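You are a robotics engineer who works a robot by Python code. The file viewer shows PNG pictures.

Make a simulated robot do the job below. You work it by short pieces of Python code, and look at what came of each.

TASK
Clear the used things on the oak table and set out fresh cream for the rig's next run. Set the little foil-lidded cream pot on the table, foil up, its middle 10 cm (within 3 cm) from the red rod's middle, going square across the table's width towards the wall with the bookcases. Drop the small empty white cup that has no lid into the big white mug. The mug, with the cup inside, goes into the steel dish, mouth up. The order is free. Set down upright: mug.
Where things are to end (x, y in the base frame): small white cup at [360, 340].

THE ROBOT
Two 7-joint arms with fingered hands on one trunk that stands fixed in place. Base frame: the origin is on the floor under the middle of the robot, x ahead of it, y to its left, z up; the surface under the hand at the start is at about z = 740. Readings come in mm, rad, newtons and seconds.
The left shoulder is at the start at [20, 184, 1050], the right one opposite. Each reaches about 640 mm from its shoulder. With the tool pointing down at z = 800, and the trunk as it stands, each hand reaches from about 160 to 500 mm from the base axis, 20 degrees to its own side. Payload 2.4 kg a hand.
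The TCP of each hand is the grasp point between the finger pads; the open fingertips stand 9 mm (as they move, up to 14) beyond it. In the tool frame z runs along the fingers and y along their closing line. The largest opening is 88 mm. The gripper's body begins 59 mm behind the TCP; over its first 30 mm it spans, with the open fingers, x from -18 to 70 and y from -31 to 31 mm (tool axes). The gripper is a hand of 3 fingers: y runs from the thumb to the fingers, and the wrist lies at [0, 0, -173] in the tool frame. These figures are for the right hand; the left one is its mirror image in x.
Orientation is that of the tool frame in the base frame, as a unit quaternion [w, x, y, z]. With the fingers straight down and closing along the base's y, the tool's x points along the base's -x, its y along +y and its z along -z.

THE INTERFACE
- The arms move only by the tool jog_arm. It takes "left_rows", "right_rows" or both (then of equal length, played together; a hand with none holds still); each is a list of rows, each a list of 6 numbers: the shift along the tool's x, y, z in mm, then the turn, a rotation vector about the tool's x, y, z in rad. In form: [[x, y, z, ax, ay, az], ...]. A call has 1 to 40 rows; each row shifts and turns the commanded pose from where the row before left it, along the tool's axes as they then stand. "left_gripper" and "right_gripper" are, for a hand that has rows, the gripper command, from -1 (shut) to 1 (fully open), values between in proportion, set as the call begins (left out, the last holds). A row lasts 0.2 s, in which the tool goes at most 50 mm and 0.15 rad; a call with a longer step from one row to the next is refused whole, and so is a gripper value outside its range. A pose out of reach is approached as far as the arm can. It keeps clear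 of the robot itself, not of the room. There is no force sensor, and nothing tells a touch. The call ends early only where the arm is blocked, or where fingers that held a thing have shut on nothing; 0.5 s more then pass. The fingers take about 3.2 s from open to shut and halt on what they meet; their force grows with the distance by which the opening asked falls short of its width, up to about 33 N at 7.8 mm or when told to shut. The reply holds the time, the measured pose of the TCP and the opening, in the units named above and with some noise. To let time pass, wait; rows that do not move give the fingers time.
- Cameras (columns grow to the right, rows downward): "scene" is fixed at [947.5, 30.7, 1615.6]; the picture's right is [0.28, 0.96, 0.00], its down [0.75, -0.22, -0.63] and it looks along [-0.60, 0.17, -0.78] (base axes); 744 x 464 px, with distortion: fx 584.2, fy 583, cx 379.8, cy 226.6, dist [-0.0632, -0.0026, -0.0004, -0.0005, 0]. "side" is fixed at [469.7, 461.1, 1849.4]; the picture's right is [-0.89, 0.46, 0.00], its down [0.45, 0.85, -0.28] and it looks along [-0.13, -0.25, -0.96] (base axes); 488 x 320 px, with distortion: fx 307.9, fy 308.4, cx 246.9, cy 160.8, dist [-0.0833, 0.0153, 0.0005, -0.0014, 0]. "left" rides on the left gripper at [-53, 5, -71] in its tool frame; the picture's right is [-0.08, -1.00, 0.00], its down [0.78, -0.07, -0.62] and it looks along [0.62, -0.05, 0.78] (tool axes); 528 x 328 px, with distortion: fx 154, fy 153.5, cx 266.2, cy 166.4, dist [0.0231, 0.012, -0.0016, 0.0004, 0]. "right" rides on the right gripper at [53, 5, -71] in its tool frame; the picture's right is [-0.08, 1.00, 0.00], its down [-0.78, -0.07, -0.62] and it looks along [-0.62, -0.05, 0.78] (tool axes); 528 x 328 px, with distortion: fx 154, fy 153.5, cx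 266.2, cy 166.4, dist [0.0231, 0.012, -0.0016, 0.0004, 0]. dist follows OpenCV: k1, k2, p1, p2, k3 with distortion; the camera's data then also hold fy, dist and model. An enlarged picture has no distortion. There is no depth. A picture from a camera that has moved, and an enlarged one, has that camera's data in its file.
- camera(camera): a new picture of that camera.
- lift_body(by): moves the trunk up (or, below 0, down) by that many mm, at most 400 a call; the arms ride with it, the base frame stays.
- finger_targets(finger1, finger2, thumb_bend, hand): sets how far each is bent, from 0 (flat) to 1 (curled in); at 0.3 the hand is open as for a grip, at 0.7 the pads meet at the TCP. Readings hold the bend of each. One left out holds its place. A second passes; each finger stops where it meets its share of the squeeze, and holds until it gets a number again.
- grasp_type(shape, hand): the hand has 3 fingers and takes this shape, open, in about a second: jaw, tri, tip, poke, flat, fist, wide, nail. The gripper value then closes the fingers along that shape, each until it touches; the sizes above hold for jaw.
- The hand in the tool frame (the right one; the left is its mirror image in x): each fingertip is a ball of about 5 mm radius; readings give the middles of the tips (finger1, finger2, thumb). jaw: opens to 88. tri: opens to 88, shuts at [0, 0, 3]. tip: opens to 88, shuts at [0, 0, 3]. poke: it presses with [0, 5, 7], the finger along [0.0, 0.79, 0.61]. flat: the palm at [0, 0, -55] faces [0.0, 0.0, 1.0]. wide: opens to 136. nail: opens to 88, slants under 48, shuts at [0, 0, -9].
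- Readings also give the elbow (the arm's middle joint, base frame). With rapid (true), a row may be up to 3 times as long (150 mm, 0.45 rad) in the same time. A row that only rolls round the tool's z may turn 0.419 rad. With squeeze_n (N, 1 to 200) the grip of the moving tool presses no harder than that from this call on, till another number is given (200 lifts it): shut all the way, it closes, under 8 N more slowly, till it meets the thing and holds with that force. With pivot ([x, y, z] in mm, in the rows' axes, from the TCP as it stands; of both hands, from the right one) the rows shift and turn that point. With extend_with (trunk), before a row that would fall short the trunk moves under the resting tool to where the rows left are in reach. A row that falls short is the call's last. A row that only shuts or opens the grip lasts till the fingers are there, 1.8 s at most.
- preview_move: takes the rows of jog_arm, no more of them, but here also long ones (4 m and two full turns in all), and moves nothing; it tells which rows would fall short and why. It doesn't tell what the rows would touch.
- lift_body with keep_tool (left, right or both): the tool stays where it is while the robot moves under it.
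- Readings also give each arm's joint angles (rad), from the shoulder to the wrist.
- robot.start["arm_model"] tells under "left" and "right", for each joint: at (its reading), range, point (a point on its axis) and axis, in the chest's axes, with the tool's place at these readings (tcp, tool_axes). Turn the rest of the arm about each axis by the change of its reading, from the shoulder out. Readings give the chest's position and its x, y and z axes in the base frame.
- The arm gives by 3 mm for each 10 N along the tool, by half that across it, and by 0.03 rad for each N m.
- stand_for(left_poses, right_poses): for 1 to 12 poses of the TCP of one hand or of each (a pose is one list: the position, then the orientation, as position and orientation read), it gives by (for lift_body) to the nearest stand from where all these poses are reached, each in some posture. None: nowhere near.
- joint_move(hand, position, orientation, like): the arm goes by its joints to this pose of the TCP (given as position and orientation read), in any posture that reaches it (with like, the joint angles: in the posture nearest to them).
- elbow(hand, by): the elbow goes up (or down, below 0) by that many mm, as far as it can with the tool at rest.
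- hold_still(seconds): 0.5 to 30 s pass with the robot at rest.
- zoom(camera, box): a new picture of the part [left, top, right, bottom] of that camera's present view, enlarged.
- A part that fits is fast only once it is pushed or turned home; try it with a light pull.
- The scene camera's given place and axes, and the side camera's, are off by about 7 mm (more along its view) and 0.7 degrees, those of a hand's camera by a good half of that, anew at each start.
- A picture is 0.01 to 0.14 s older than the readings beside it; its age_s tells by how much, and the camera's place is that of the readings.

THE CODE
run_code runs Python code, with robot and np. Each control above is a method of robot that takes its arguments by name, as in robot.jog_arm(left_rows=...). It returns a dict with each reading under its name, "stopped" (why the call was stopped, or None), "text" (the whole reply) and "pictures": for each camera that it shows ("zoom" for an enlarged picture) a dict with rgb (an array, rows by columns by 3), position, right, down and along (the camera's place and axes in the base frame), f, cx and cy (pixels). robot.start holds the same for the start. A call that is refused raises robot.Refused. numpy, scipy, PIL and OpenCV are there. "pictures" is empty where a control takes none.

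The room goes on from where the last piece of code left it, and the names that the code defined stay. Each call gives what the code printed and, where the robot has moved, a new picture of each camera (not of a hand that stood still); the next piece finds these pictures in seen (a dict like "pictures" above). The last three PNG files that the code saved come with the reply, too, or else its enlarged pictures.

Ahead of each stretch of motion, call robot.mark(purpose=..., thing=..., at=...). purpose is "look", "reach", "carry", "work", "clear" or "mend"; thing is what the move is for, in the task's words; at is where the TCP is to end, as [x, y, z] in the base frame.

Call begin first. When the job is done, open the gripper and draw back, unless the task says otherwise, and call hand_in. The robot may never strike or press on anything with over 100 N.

Request:
begin()

```text
The code runs in /workdir/runs/start0.
time_s: 0.0
left_position: [307.8, 351.3, 1126.1]
left_orientation: [0.0, 0.0, 1.0, 0.0]
left_gripper_width: 87.9
left_shape: jaw
left_bend: [0.3, 0.3, 0.3]
left_fingertips: [[-7.3, 49.4, 3.2], [7.9, 49.0, 2.4], [0.2, -50.2, 3.5]]
left_joint angles: [2.758, 0.106, -0.641, 1.14, 0.145, -1.628, 0.946]
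left_elbow: [127.3, 225.7, 1259.5]
right_position: [324.6, 16.1, 1091.1]
right_orientation: [0.0, -0.001, 1.0, 0.001]
right_gripper_width: 87.9
right_shape: jaw
right_bend: [0.3, 0.3, 0.3]
right_fingertips: [[7.8, 48.8, 3.7], [-8.5, 48.9, 4.8], [-0.3, -49.1, 3.2]]
right_joint angles: [2.576, -0.141, 0.808, 1.063, -0.309, -1.578, -0.806]
right_elbow: [157.6, -131.1, 1239.7]
trunk travel left (down, up): [-263.0, 567.0]
chest position: [0.6, 0.5, 1049.3]
chest axes: [[1.0, 0.0, -0.0002], [0.0, 1.0, -0.0001], [0.0002, 0.0001, 1.0]]
at 0 s; pictures: scene, right, left, side
```

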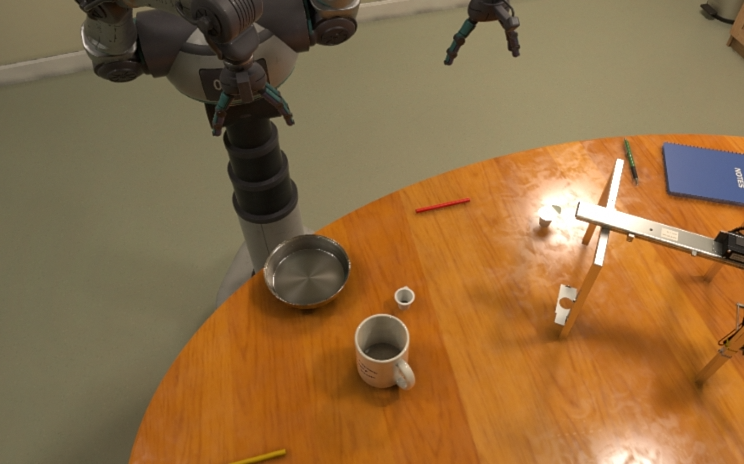

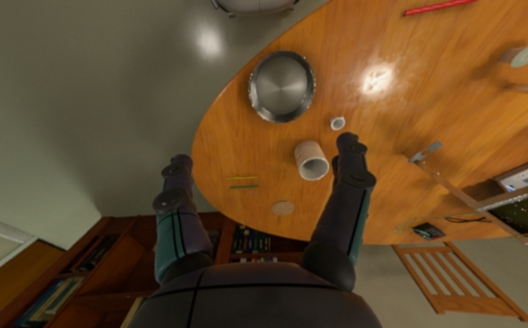

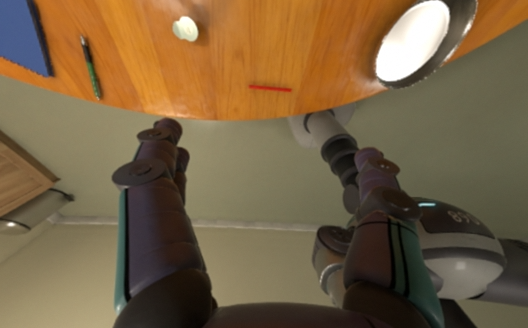

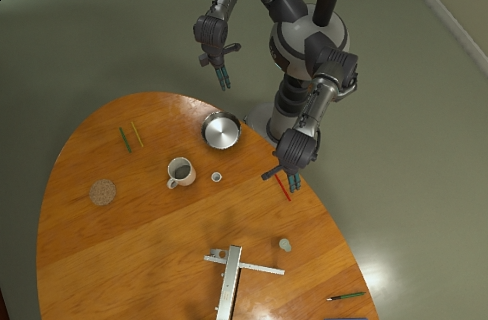

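```python
import json
print({k:(v if k not in('pictures','text') else '...') for k,v in robot.start.items()})
for k,p in robot.start['pictures'].items():
    print(k,{a:b for a,b in p.items() if a!='rgb'})
from PIL import Image
for k in ['scene','side','right']:
    p=robot.camera(camera=k)['pictures'][k]
    Image.fromarray(p['rgb']).resize((p['rgb'].shape[1]*3,p['rgb'].shape[0]*3),Image.LANCZOS).save(k+'.png')
```

```text
{'stopped': None, 'text': '...', 'time_s': 0.0, 'left_position': [307.8, 351.3, 1126.1], 'left_orientation': [0.0, 0.0, 1.0, 0.0], 'left_gripper_width': 87.9, 'left_shape': 'jaw', 'left_bend': [0.3, 0.3, 0.3], 'left_fingertips': [[-7.3, 49.4, 3.2], [7.9, 49.0, 2.4], [0.2, -50.2, 3.5]], 'left_joint angles': [2.758, 0.106, -0.641, 1.14, 0.145, -1.628, 0.946], 'left_elbow': [127.3, 225.7, 1259.5], 'right_position': [324.6, 16.1, 1091.1], 'right_orientation': [0.0, -0.001, 1.0, 0.001], 'right_gripper_width': 87.9, 'right_shape': 'jaw', 'right_bend': [0.3, 0.3, 0.3], 'right_fingertips': [[7.8, 48.8, 3.7], [-8.5, 48.9, 4.8], [-0.3, -49.1, 3.2]], 'right_joint angles': [2.576, -0.141, 0.808, 1.063, -0.309, -1.578, -0.806], 'right_elbow': [157.6, -131.1, 1239.7], 'trunk travel left (down, up)': [-263.0, 567.0], 'chest position': [0.6, 0.5, 1049.3], 'chest axes': [[1.0, 0.0, -0.0002], [0.0, 1.0, -0.0001], [0.0002, 0.0001, 1.0]], 'pictures': '...', 'arm_model': {'left': {'at': [2.75692, 0.10699, -0.64001, 1.13987, 0.14556, -1.62857, 0.94597], 'range': [[-1.15192, 2.96706], [-0.40143, 2.56563], [-2.56563, 2.56563], [0.03491, 2.51327], [-2.86234, 2.86234], [-2.00713, 2.00713], [-3.00197, 3.00197]], 'point': [[19.8, 123.1, 0.2], [19.8, 184.2, 0.3], [46.5, 191.9, 66.4], [127.8, 225.3, 211.3], [186.0, 262.6, 241.3], [307.6, 350.3, 250.0], [307.6, 350.3, 195.0]], 'axis':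 [[0.0, -1.0, -0.0001], [-0.927, 0.0, 0.375], [-0.3728, -0.1066, -0.9217], [-0.5857, 0.7975, 0.1446], [-0.8096, -0.584, -0.0581], [0.585, -0.811, 0.0001], [-0.0003, -0.0001, 1.0]], 'slides': [False, False, False, False, False, False, False], 'tcp': [307.6, 350.3, 76.9], 'tool_axes': [[-1.0, 0.0, -0.0003], [0.0, 1.0, 0.0001], [0.0003, 0.0001, -1.0]]}, 'right': {'at': [2.5768, -0.14155, 0.80809, 1.06291, -0.30857, -1.5783, -0.80599], 'range': [[-1.15192, 2.96706], [-0.40143, 2.56563], [-2.56563, 2.56563], [0.03491, 2.51327], [-2.86234, 2.86234], [-2.00713, 2.00713], [-3.00197, 3.00197]], 'point': [[19.8, -123.3, 0.2], [19.8, -184.4, 0.2], [57.8, -174.3, 60.2], [160.3, -132.0, 188.3], [216.6, -88.8, 213.9], [324.7, 15.4, 215.2], [324.7, 15.4, 160.2]], 'axis': [[0.0, -1.0, -0.0001], [0.8449, 0.0001, -0.535], [0.5296, 0.1409, 0.8364], [-0.6629, 0.6839, 0.3045], [0.72, 0.694, 0.0087], [0.694, -0.72, -0.0009], [0.0002, 0.0014, -1.0]], 'slides': [False, False, False, False, False, False, False], 'tcp': [324.7, 15.6, 42.1], 'tool_axes': [[-1.0, -0.0022, -0.0002], [-0.0022, 1.0, 0.0014], [0.0002, 0.0014, -1.0]]}}}
scene {'position': array([ 947.5,   30.7, 1615.6]), 'right': array([0.2762, 0.9611, 0.    ]), 'down': array([ 0.7491, -0.2153, -0.6265]), 'along': array([-0.6021,  0.1731, -0.7794]), 'f': 584.2, 'cx': 379.8, 'cy': 226.6, 'fy': 583.0, 'dist': array([-0.0632, -0.0026, -0.0004, -0.0005,  0.    ]), 'model': 'radial', 'age_s': 0.034}
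right {'position': array([ 271.6,   20.7, 1162.7]), 'right': array([0.0825, 0.9966, 0.0012]), 'down': array([ 0.7811, -0.0653,  0.621 ]), 'along': array([ 0.619 , -0.0503, -0.7838]), 'f': 154.0, 'cx': 266.2, 'cy': 166.4, 'fy': 153.5, 'dist': array([ 0.0231,  0.012 , -0.0016,  0.0004,  0.    ]), 'model': 'radial', 'age_s': 0.023}
left {'position': array([ 360.5,  356.5, 1197.4]), 'right': array([ 0.0859, -0.9963,  0.0013]), 'down': array([-0.7804, -0.0664,  0.6218]), 'along': array([-0.6194, -0.0544, -0.7832]), 'f': 154.0, 'cx': 266.2, 'cy': 166.4, 'fy': 153.5, 'dist': array([ 0.0231,  0.012 , -0.0016,  0.0004,  0.    ]), 'model': 'radial', 'age_s': 0.035}
side {'position': array([ 469.7,  461.1, 1849.4]), 'right': array([-0.8861,  0.4635,  0.    ]), 'down': array([ 0.4453,  0.8513, -0.2776]), 'along': array([-0.1287, -0.2459, -0.9607]), 'f': 307.9, 'cx': 246.9, 'cy': 160.8, 'fy': 308.4, 'dist': array([-0.0833,  0.0153,  0.0005, -0.0014,  0.    ]), 'model': 'radial', 'age_s': 0.03}
at 0 s; pictures: side.png, right.png
```

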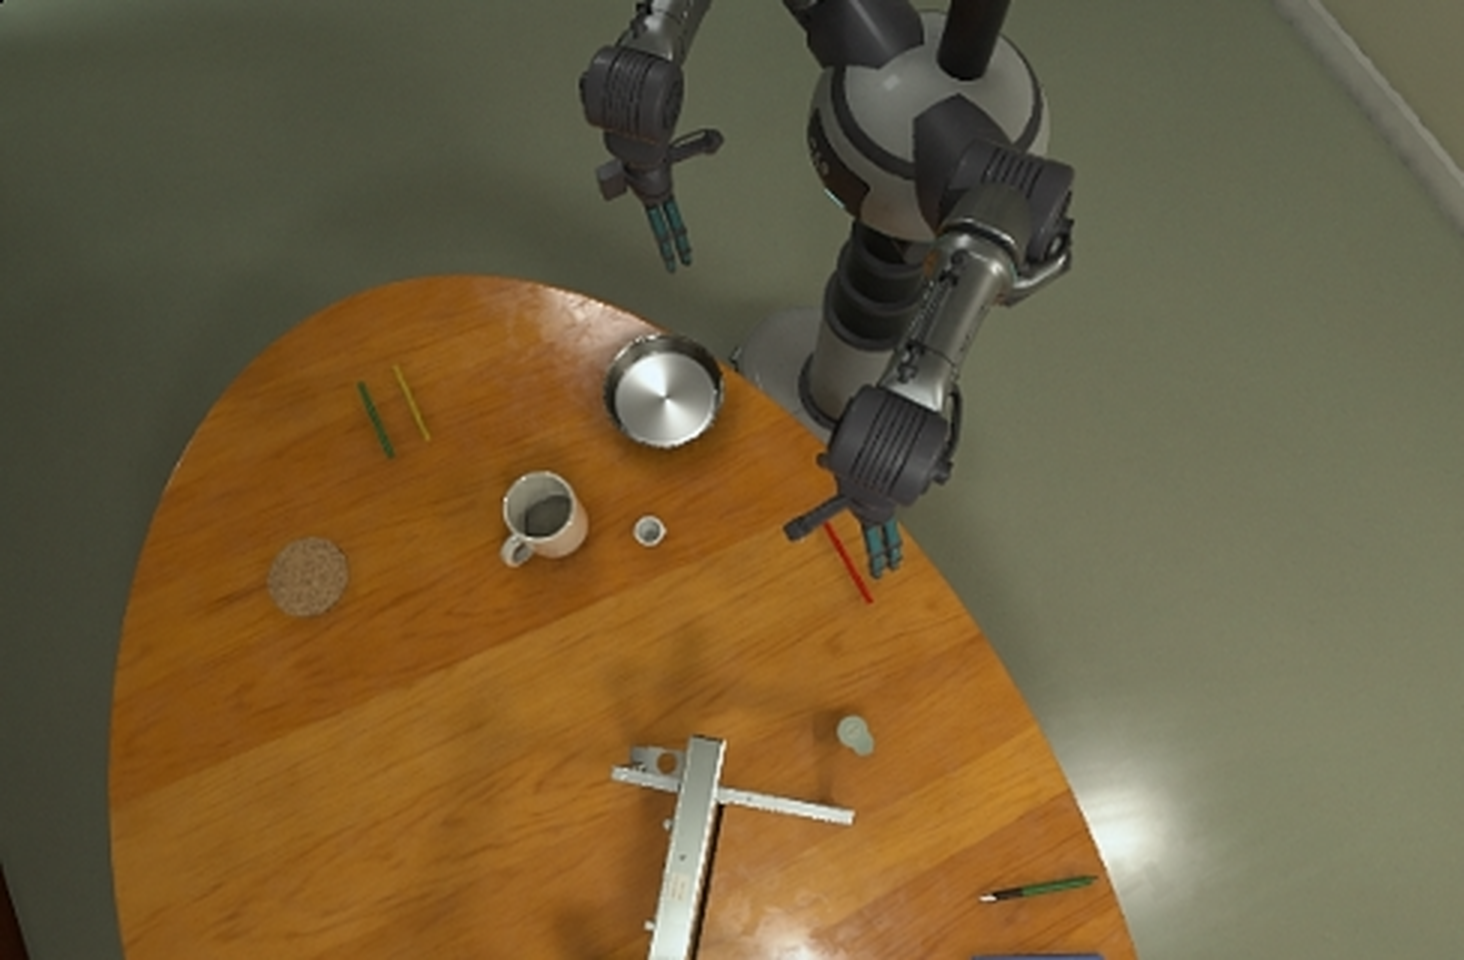

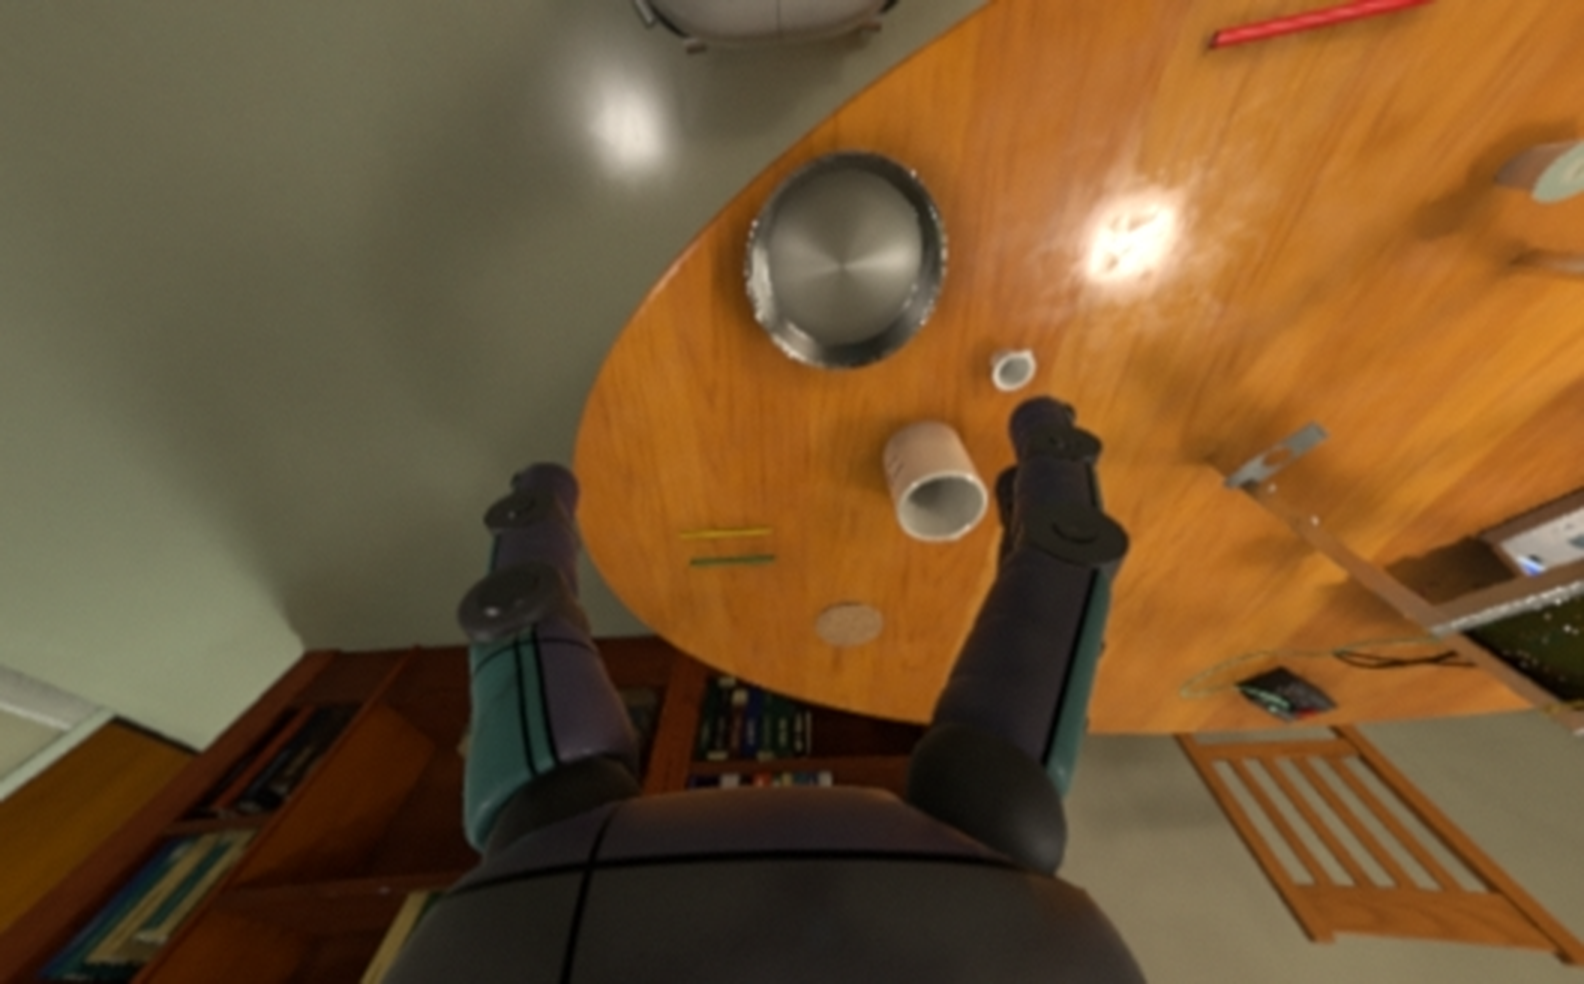

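```python
import cv2
from scipy.spatial.transform import Rotation as Rot
def ray(p,u,v):
    f=p['f'];fy=p.get('fy',f)
    K=np.array([[f,0,p['cx']],[0,fy,p['cy']],[0,0,1.]])
    d=p.get('dist',None)
    d=np.zeros(5) if d is None else np.array(d,float)
    x,y=cv2.undistortPointsIter(np.array([[[u,v]]],float),K,d,None,None,(3,100,1e-9))[0,0]
    r=x*np.array(p['right'])+y*np.array(p['down'])+np.array(p['along'])
    return np.array(p['position'],float),r/np.linalg.norm(r)
def onz(p,u,v,z):
    o,r=ray(p,u,v); return o+r*(z-o[2])/r[2]
def proj(p,X):
    X=np.atleast_2d(X).astype(float)-np.array(p['position'])
    R=np.array([p['right'],p['down'],p['along']])
    c=X@np.linalg.inv(R)
    f=p['f'];fy=p.get('fy',f)
    K=np.array([[f,0,p['cx']],[0,fy,p['cy']],[0,0,1.]])
    d=p.get('dist',None)
    d=np.zeros(5) if d is None else np.array(d,float)
    return cv2.projectPoints(c,np.zeros(3),np.zeros(3),K,d)[0][:,0]
def tri(*obs):
    A=np.zeros((3,3));b=np.zeros(3);rs=[]
    for p,u,v in obs:
        o,r=ray(p,u,v);M=np.eye(3)-np.outer(r,r);A+=M;b+=M@o;rs.append((o,M))
    X=np.linalg.solve(A,b)
    return X.round(1),[round(float(np.linalg.norm(M@(X-o))),1) for o,M in rs]
S=robot.start['pictures']
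np.set_printoptions(precision=1,suppress=True)
for n,(u,v) in dict(rod1=(416,211),rod2=(470,200.5),pot=(545,225),cup=(404,304),mug=(382,365),dish=(308,278)).items():
    print(n,onz(S['scene'],u,v,740))
Z={}
def zm(cam,box,name=None):
    r=robot.zoom(camera=cam,box=box);p=r['pictures']['zoom']
    if name: Z[name]=p; Image.fromarray(p['rgb']).save(name+'.png')
    return p
p=zm('scene',[340,270,440,400],'s_mug');print(p['rgb'].shape,{a:b for a,b in p.items() if a!='rgb'})
zm('scene',[515,185,585,245],'s_pot');
zm('scene',[255,220,365,320],'s_dish');
```

```text
rod1 [252.8 304.5 740. ]
rod2 [256.4 416.9 740. ]
pot [355.7 534.  740. ]
cup [449.1 217.8 740. ]
mug [549.1 149.  740. ]
dish [349.6  68.3 740. ]
(462, 744, 3) {'position': array([ 947.5,   30.7, 1615.6]), 'right': array([0.3, 1. , 0. ]), 'down': array([ 0.7, -0.2, -0.6]), 'along': array([-0.6,  0.2, -0.8]), 'f': 2052.0, 'cx': 335.7, 'cy': -152.8, 'age_s': 0.034}
at 0 s; pictures: s_mug.png, s_pot.png, s_dish.png
```

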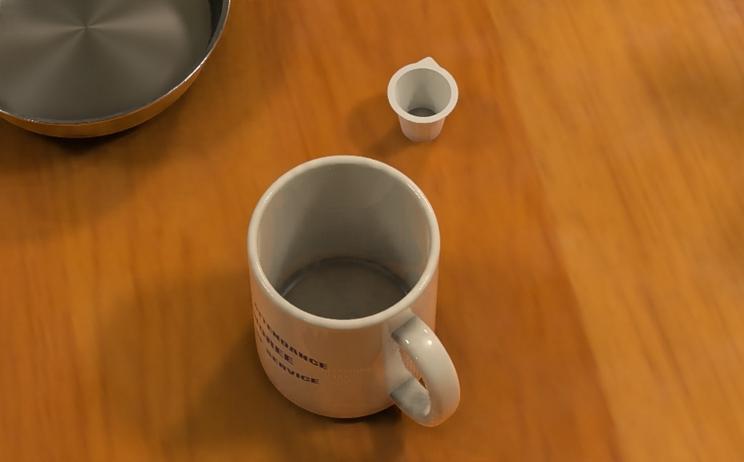

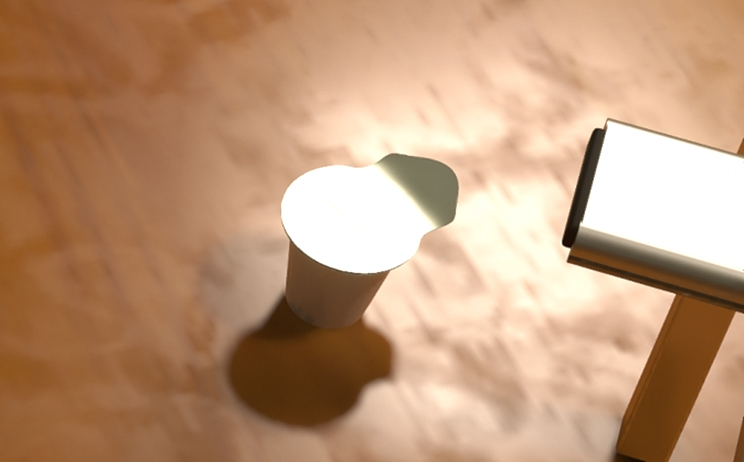

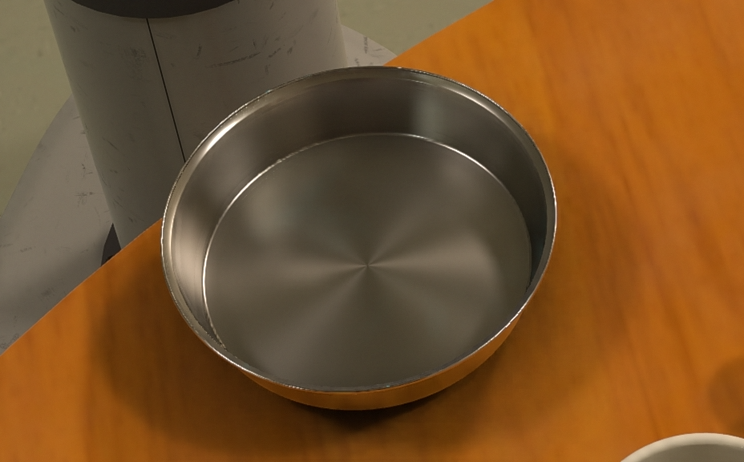

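```python
zm('side',[155,140,235,200],'d_mug');
zm('side',[260,225,310,265],'d_pot');
zm('side',[190,105,255,155],'d_dish');
```

```text
at 0 s; pictures: d_mug.png, d_pot.png, d_dish.png
```

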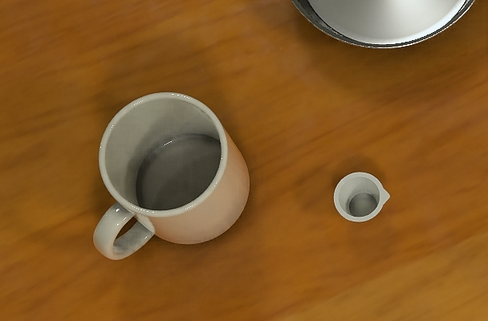

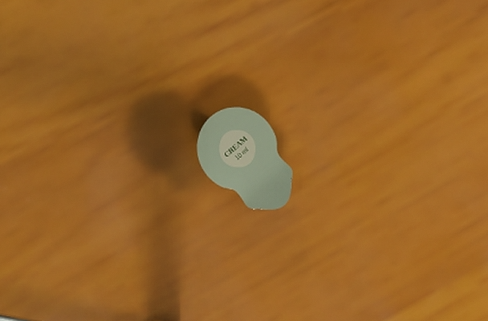

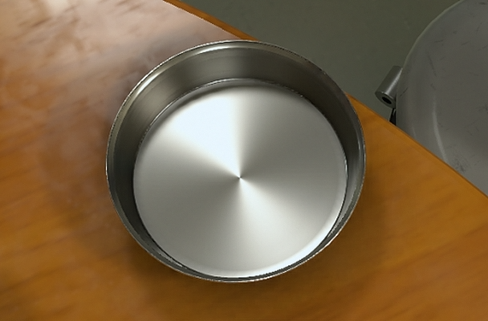

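```python
zm('right',[275,105,365,190],'r_mug');
zm('left',[155,5,215,55],'l_pot');
zm('left',[225,60,315,115],'l_rod');
```

```text
at 0 s; pictures: r_mug.png, l_pot.png, l_rod.png
```

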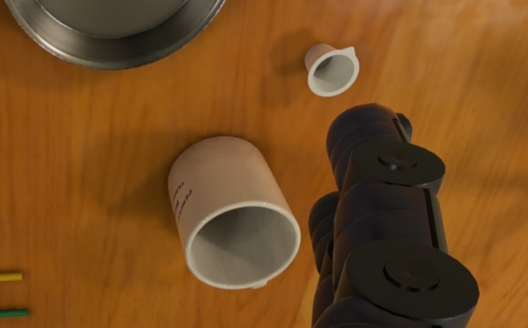

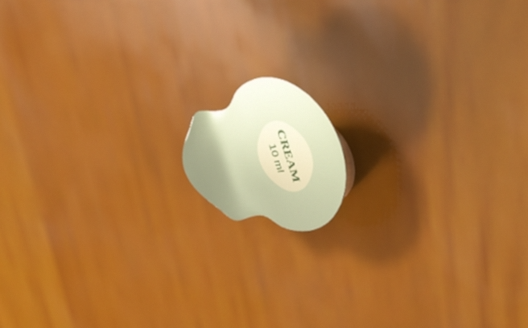

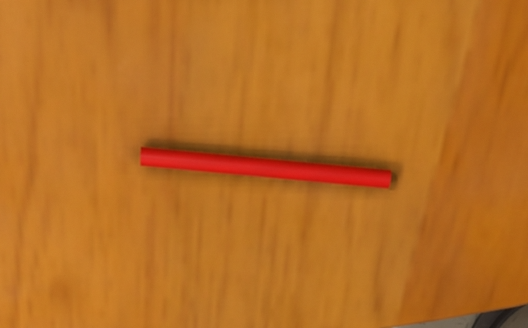

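```python
zm('scene',[400,180,490,235],'s_rod');
zm('right',[235,40,330,130],'r_dish');
zm('side',[255,160,315,210],'d_rod');
print('cup rim',tri((Z['s_mug'],423,93),(Z['d_mug'],358.5,197),(Z['r_mug'],333,73)))
print('cup tab',tri((Z['s_mug'],430,57),(Z['d_mug'],390,196),(Z['r_mug'],353,47)))
print('mug rim',tri((Z['s_mug'],344,241),(Z['d_mug'],163,154),(Z['r_mug'],243,245)))
print('pot top',tri((Z['s_pot'],352,219),(Z['d_pot'],237,148),(Z['l_pot'],286,156)))
for a,b in [('s_mug','d_mug'),('s_mug','r_mug'),('d_mug','r_mug')]:
    P=dict(s_mug=(423,93),d_mug=(358.5,197),r_mug=(333,73))
    print(a,b,tri((Z[a],*P[a]),(Z[b],*P[b])))
print('dish c',tri((Z['s_dish'],368,265),(Z['d_dish'],240,177),(S['right'],842/3-.33,266/3-.33)))
for k,u,v in [('s_dish',368,265),('d_dish',240,177)]: print(onz(Z[k],u,v,742))
print(onz(Z['l_rod'],141,156,744),onz(Z['l_rod'],391,179,744))
```

```text
cup rim (array([453.3, 199.7, 778.5]), [15.8, 10.3, 6.7])
cup tab (array([435.1, 209. , 779.4]), [15.8, 10.4, 6.6])
mug rim (array([550.3, 133.4, 840.4]), [14.6, 10.6, 6.2])
pot top (array([361.2, 509.5, 794.6]), [12.6, 12.2, 4.2])
s_mug d_mug (array([458.6, 203.1, 795.9]), [11.6, 11.6])
s_mug r_mug (array([454.3, 208. , 767.5]), [9.6, 9.6])
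d_mug r_mug (array([449.8, 190.9, 781.1]), [1.5, 1.5])
dish c (array([359.5,  53.2, 765.9]), [17.1, 11.0, 6.9])
[350.6  70.  742. ]
[354.5  32.4 742. ]
[267.7 393.6 744. ] [267.9 279.3 744. ]
at 0 s; pictures: s_rod.png, r_dish.png, d_rod.png
```

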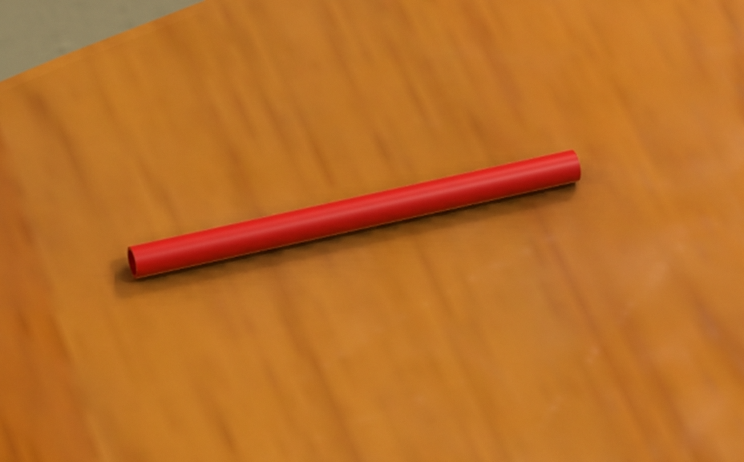

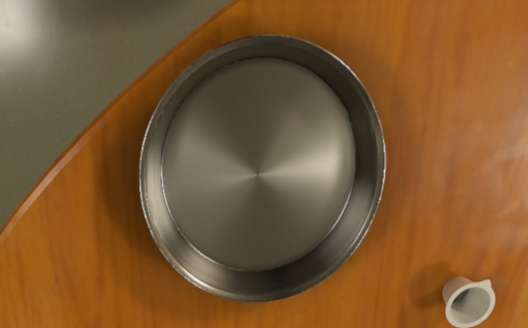

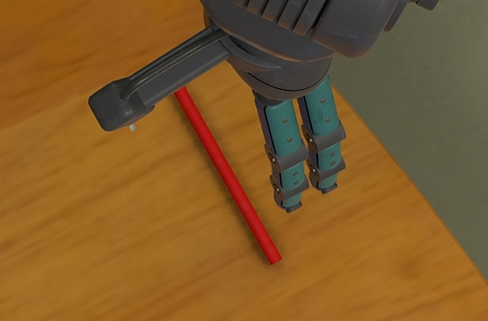

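```python
def Rq(q): return Rot.from_quat([q[1],q[2],q[3],q[0]]).as_matrix()
def tips(r,h): return np.array(r[h+'_position'])+np.array(r[h+'_fingertips'])@Rq(r[h+'_orientation']).T
def draw(name,pts,out=None,sc=2):
    p=Z[name];im=cv2.resize(p['rgb'],None,fx=sc,fy=sc,interpolation=cv2.INTER_CUBIC)
    for u,v in proj(p,pts): cv2.circle(im,(int((u+.5)*sc),int((v+.5)*sc)),2,(255,0,255),-1)
    Image.fromarray(im).save((out or name)+'.png')
zm('scene',[200,80,310,145],'s_rh');zm('scene',[430,5,540,75],'s_lh');zm('side',[190,35,255,95],'d_rh')
for n,h in [('s_rh','right'),('s_lh','left'),('d_rh','right')]:
    draw(n,tips(robot.start,h));print(n,proj(Z[n],tips(robot.start,h)))
print(proj(Z['d_rod'],tips(robot.start,'left')))
```

```text
s_rh [[519.3 270.4]
 [534.4 325.7]
 [ 38.6 385.6]]
s_lh [[505.1 335.4]
 [476.6 294.2]
 [ 72.9 391.4]]
d_rh [[281.9 298.4]
 [254.6 312.4]
 [187.4 161.4]]
[[291.4 223.5]
 [326.5 203.4]
 [179.  -12.4]]
at 0 s; pictures: s_rh.png, s_lh.png, d_rh.png
```

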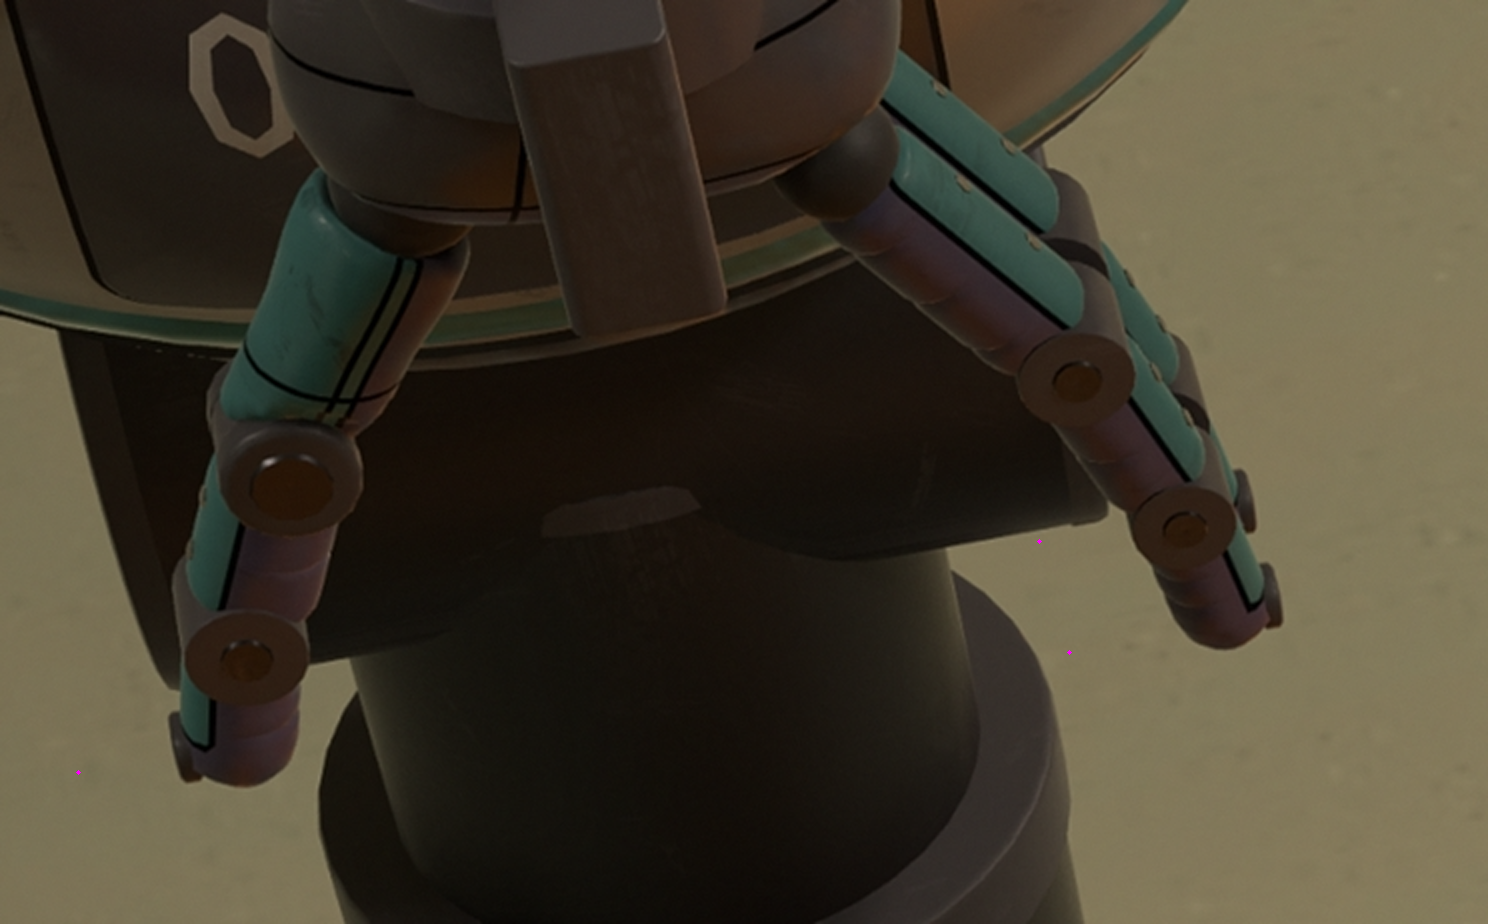

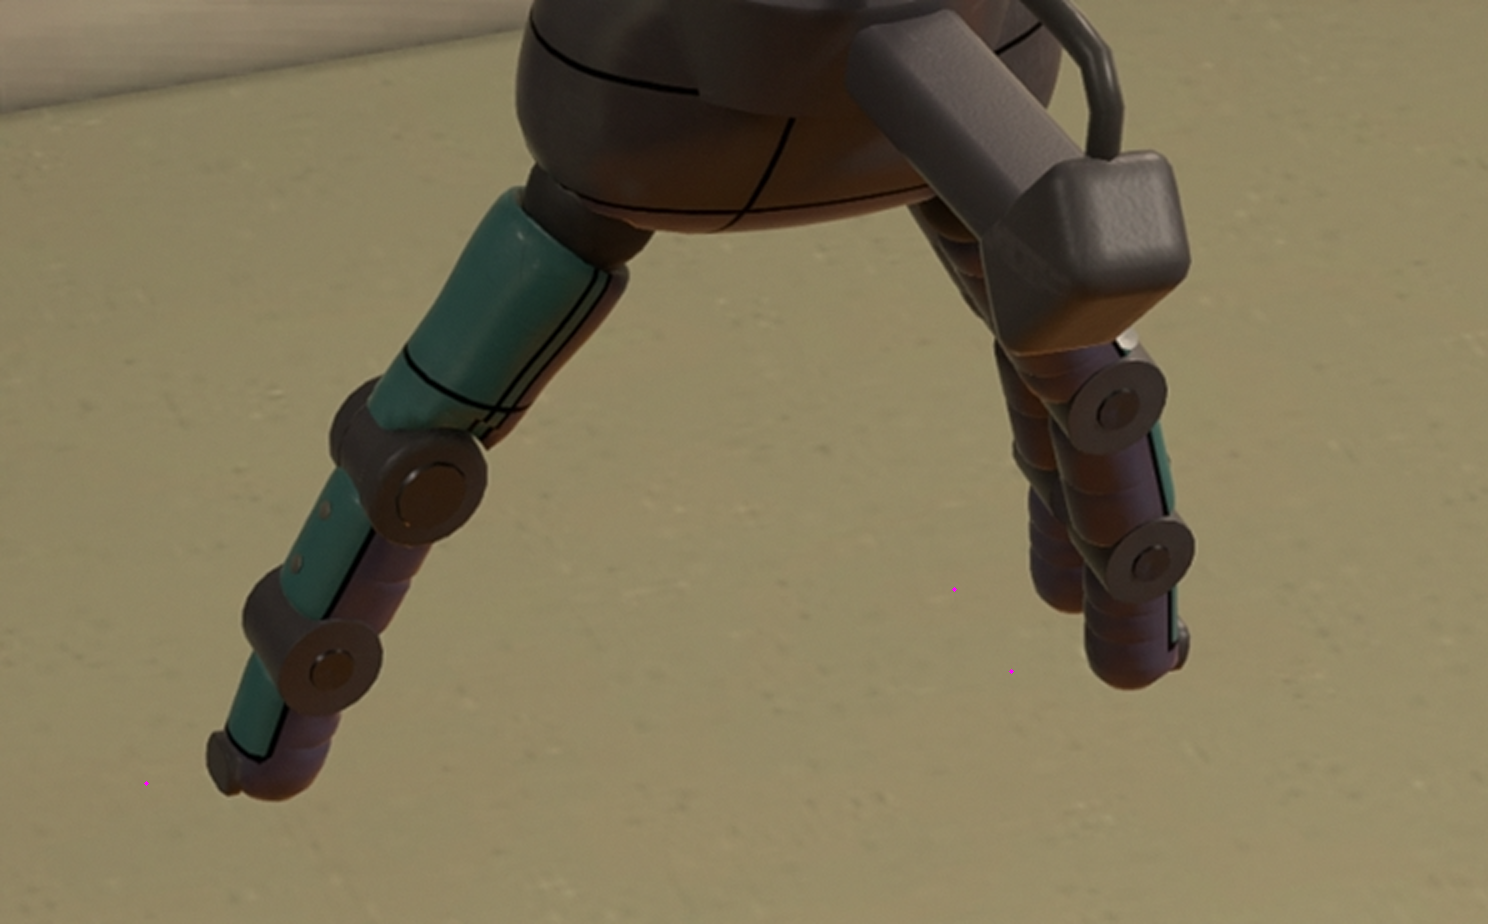

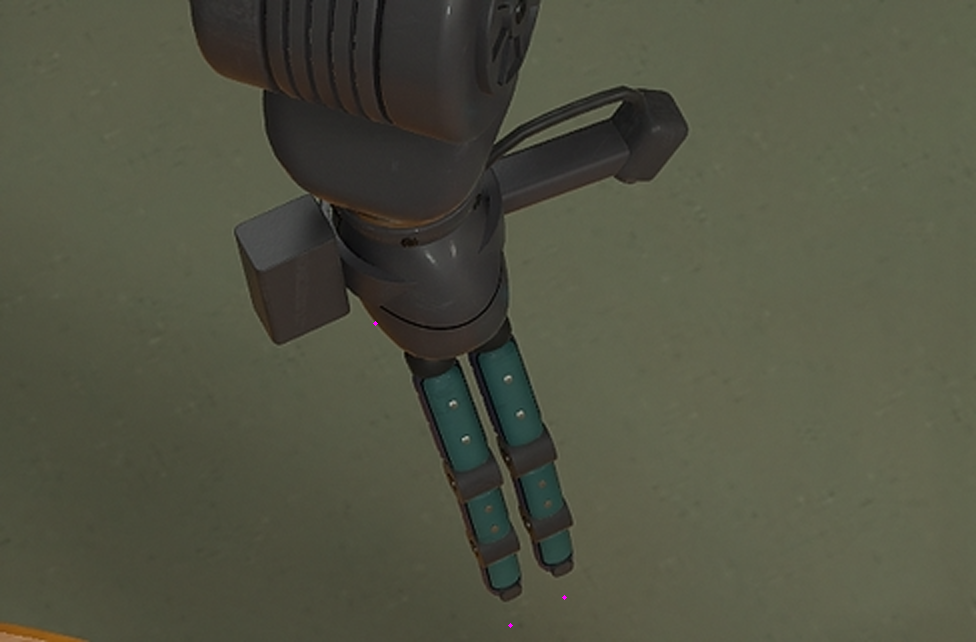

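```python
from scipy.optimize import least_squares
CAM={'s':'scene','d':'side','r':'right','l':'left'}
def corr(p,c):
    R=np.array([p['right'],p['down'],p['along']],float).T
    U,_,Vt=np.linalg.svd(R);R=U@Vt
    q=dict(p);R2=R@Rot.from_rotvec(c[3:]).as_matrix()
    q['position']=np.array(p['position'])+R@c[:3];q['right'],q['down'],q['along']=R2.T
    return q
Z['s_0']=S['scene'];Z['d_0']=S['side'];Z['r_0']=S['right'];Z['l_0']=S['left']
def ntips(r,h):
    s=1 if h=='right' else -1
    return np.array(r[h+'_position'])+np.array([[8*s,49,3],[-8*s,49,3],[0,-50,3]])@Rq(r[h+'_orientation']).T
tr=ntips(robot.start,'right');tl=ntips(robot.start,'left')
known=[(tr[2],'s_rh',122,369),(tr[1],'s_rh',611,301),(tl[2],'s_lh',139,375),(tl[0],'s_lh',565,322),(tl[1],'s_lh',536,285),
 (tr[0],'d_rh',277,278),(tr[1],'d_rh',251,290),(tl[0],'d_rod',289,202),(tl[1],'d_rod',325,182)]
feat={'cup':[('s_mug',423,93),('d_mug',358.5,197),('r_mug',333,73)],
'tab':[('s_mug',430,57),('d_mug',390,196),('r_mug',353,47)],
'mug':[('s_mug',344,241),('d_mug',163,154),('r_mug',243,246)],
'pot':[('s_pot',352,219),('d_pot',237,148),('l_pot',286,156)],
'dish':[('s_dish',368,265),('d_dish',240,177),('r_dish',258,175)],
'rodA':[('s_rod',577,166),('d_rod',276,262),('l_rod',141,156)],
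'rodB':[('s_rod',132,262),('l_rod',393,179),('r_0',1213/3-.33,41/3-.33)]}
zprior={'dish':(742,4),'rodA':(744,4),'rodB':(744,4)}
def BA():
    global C,F
    names=list(feat)
    x0=np.concatenate([np.zeros(24)]+[tri(*[(Z[n],u,v) for n,u,v in feat[k]])[0] for k in names])
    def res(x,verbose=False):
        cs={k:x[6*i:6*i+6] for i,k in enumerate('sdrl')};out=[]
        for k in cs:
            s=1 if k in 'sd' else .55
            out+=list(cs[k]/(np.array([5,5,8,.009,.009,.009])*s))
        def e(X,n,u,v,sig):
            p=corr(Z[n],cs[n[0]]);d=(proj(p,X)[0]-[u,v])/p['f']*((X-p['position'])@p['along'])
            if verbose: print(n,X,d)
            return list(d/sig)
        for X,n,u,v in known: out+=e(X,n,u,v,1.0)
        for i,k in enumerate(names):
            X=x[24+3*i:27+3*i]
            for n,u,v in feat[k]: out+=e(X,n,u,v,.7)
            if k in zprior: out.append((X[2]-zprior[k][0])/zprior[k][1])
        return np.array(out)
    s=least_squares(res,x0,x_scale=np.r_[np.tile([1,1,1,.001,.001,.001],4),np.ones(len(x0)-24)])
    res(s.x,True)
    C={k:s.x[6*i:6*i+6] for i,k in enumerate('sdrl')};F={k:s.x[24+3*i:27+3*i] for i,k in enumerate(names)}
    for k in C: print(k,C[k][:3],np.degrees(C[k][3:]))
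    print(F)
BA()
def P(n): return corr(Z[n],C[n[0]])
```

```text
s_rh [ 324.7  -33.9 1088. ] [ 0.1 -0.1]
s_rh [ 332.5   65.1 1088.2] [0.4 0. ]
s_lh [ 307.8  301.3 1123.1] [-0.2  0.4]
s_lh [ 315.8  400.3 1123.1] [0.2 0.1]
s_lh [ 299.8  400.3 1123.1] [ 0.2 -0.6]
d_rh [ 316.5   65.1 1088.2] [ 0.5 -0.4]
d_rh [ 332.5   65.1 1088.2] [-0.1  0.1]
d_rod [ 315.8  400.3 1123.1] [-0.3 -0.3]
d_rod [ 299.8  400.3 1123.1] [ 0.1 -0.2]
s_mug [454.8 198.9 769. ] [-0.1  0.2]
d_mug [454.8 198.9 769. ] [ 0.1 -0.1]
r_mug [454.8 198.9 769. ] [0.2 0.1]
s_mug [436.3 208.2 769.9] [-0. -0.]
d_mug [436.3 208.2 769.9] [-0.4 -0. ]
r_mug [436.3 208.2 769.9] [ 0.2 -0.3]
s_mug [553.3 131.6 833.1] [-0.3  0. ]
d_mug [553.3 131.6 833.1] [0.3 0.3]
r_mug [553.3 131.6 833.1] [-0.   0.2]
s_pot [354.  514.5 770.5] [ 0.2 -0.1]
d_pot [354.  514.5 770.5] [-0.1  0.1]
l_pot [354.  514.5 770.5] [0.2 0.1]
s_dish [359.9  50.  750.5] [0.2 0.3]
d_dish [359.9  50.  750.5] [0. 0.]
r_dish [359.9  50.  750.5] [-0.2 -0.2]
s_rod [258.9 395.8 743.1] [-0.1 -0.1]
d_rod [258.9 395.8 743.1] [ 0. -0.]
l_rod [258.9 395.8 743.1] [-0.  -0.1]
s_rod [259.2 282.4 744.4] [-0.3 -0.1]
l_rod [259.2 282.4 744.4] [-0.3  0.1]
r_0 [259.2 282.4 744.4] [0.  0.2]
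s [-3.7  2.2 -9.6] [-0.2 -0.8 -0.1]
d [ 0.5 -1.1  3.8] [-0.7  0.1  0.2]
r [ 0.2  0.4 -2.7] [-0.1 -0.   0.1]
l [-2.1  1.7 10. ] [-0.3 -0.2 -0. ]
{'cup': array([454.8, 198.9, 769. ]), 'tab': array([436.3, 208.2, 769.9]), 'mug': array([553.3, 131.6, 833.1]), 'pot': array([354. , 514.5, 770.5]), 'dish': array([359.9,  50. , 750.5]), 'rodA': array([258.9, 395.8, 743.1]), 'rodB': array([259.2, 282.4, 744.4])}
at 0 s; pictures: none, as the robot has not moved
```

```python
zprior={'rodA':(744,8),'rodB':(744,8)}
BA()
def circ(c,r,n=48):
    t=np.linspace(0,2*np.pi,n,endpoint=False);return np.c_[c[0]+r*np.cos(t),c[1]+r*np.sin(t),np.full(n,c[2])]
def rad(n,u,v,c): return round(float(np.linalg.norm(onz(P(n),u,v,c[2])-c)),1)
print('mug r',rad('s_mug',248,241,F['mug']),rad('s_mug',440,241,F['mug']),rad('s_mug',258,241,F['mug']))
print('cup r',rad('s_mug',387.5,93,F['cup']),rad('s_mug',458.5,93,F['cup']),rad('s_mug',395,93,F['cup']))
print('pot r',rad('d_pot',197,148,F['pot']),rad('d_pot',237,107,F['pot']))
print('pot tab',tri((P('s_pot'),446,166),(P('d_pot'),283,203),(P('l_pot'),185,170)))
print('handle',tri((P('s_mug'),446,385),(P('d_mug'),103,248)),tri((P('s_mug'),404,325),(P('d_mug'),126,208)))
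def draw2(name,pts,sc=2):
    p=P(name);im=cv2.resize(p['rgb'],None,fx=sc,fy=sc,interpolation=cv2.INTER_CUBIC)
    for u,v in proj(p,pts):
        if abs(u)<5e3 and abs(v)<5e3: cv2.circle(im,(int((u+.5)*sc),int((v+.5)*sc)),1,(0,255,255),-1)
    Image.fromarray(im).save(name+'.png')
m=F['mug'];c=F['cup'];p_=F['pot'];d=F['dish']
draw2('s_mug',np.r_[circ(m,41),circ([m[0],m[1],742],41),circ(c,17),circ([c[0],c[1],742],10)])
draw2('s_pot',np.r_[circ(p_,17),circ([p_[0],p_[1],742],10)])
draw2('s_dish',np.r_[circ(d,66),circ([d[0],d[1],785],76),circ([d[0],d[1],742],60)])
```

```text
s_rh [ 324.7  -33.9 1088. ] [-0.2  0.1]
s_rh [ 332.5   65.1 1088.2] [0.2 0.2]
s_lh [ 307.8  301.3 1123.1] [-0.2  0.4]
s_lh [ 315.8  400.3 1123.1] [0.3 0.1]
s_lh [ 299.8  400.3 1123.1] [ 0.3 -0.6]
d_rh [ 316.5   65.1 1088.2] [ 0.6 -0.3]
d_rh [ 332.5   65.1 1088.2] [-0.1  0.2]
d_rod [ 315.8  400.3 1123.1] [-0.2 -0.3]
d_rod [ 299.8  400.3 1123.1] [ 0.3 -0.2]
s_mug [455.3 198.6 771.4] [-0.   0.2]
d_mug [455.3 198.6 771.4] [ 0.1 -0.1]
r_mug [455.3 198.6 771.4] [0.1 0.1]
s_mug [436.9 207.9 772.3] [ 0.1 -0. ]
d_mug [436.9 207.9 772.3] [-0.4 -0. ]
r_mug [436.9 207.9 772.3] [ 0.1 -0.3]
s_mug [553.6 131.5 835.2] [-0.2 -0. ]
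d_mug [553.6 131.5 835.2] [0.2 0.3]
r_mug [553.6 131.5 835.2] [-0.1  0.2]
s_pot [354.7 513.5 772.5] [ 0.2 -0.1]
d_pot [354.7 513.5 772.5] [-0.1  0.1]
l_pot [354.7 513.5 772.5] [0.2 0.1]
s_dish [360.8  50.2 753.8] [ 0.2 -0.1]
d_dish [360.8  50.2 753.8] [-0.  0.]
r_dish [360.8  50.2 753.8] [-0.2  0. ]
s_rod [260.  395.1 745.4] [-0.1 -0. ]
d_rod [260.  395.1 745.4] [ 0. -0.]
l_rod [260.  395.1 745.4] [-0.1 -0.1]
s_rod [260.4 282.  746.9] [-0.3  0.1]
l_rod [260.4 282.  746.9] [-0.2  0.1]
r_0 [260.4 282.  746.9] [0.1 0.1]
s [-4.2  3.1 -8.4] [-0.1 -0.7 -0. ]
d [ 2.3 -0.2  4.3] [-0.7 -0.1  0.2]
r [ 0.2  1.7 -2.8] [-0.1  0.   0.1]
l [-1.7  1.7  8.9] [-0.3 -0.1 -0. ]
{'cup': array([455.3, 198.6, 771.4]), 'tab': array([436.9, 207.9, 772.3]), 'mug': array([553.6, 131.5, 835.2]), 'pot': array([354.7, 513.5, 772.5]), 'dish': array([360.8,  50.2, 753.8]), 'rodA': array([260. , 395.1, 745.4]), 'rodB': array([260.4, 282. , 746.9])}
mug r 40.6 41.0 36.3
cup r 17.1 17.2 13.5
pot r 17.1 17.2
pot tab (array([348.8, 541.7, 776.8]), [1.0, 0.3, 0.7])
handle (array([615.7, 159.5, 805.6]), [0.9, 0.9]) (array([590.6, 147.5, 819.9]), [0.0, 0.0])
at 0 s; pictures: s_mug.png, s_pot.png, s_dish.png
```

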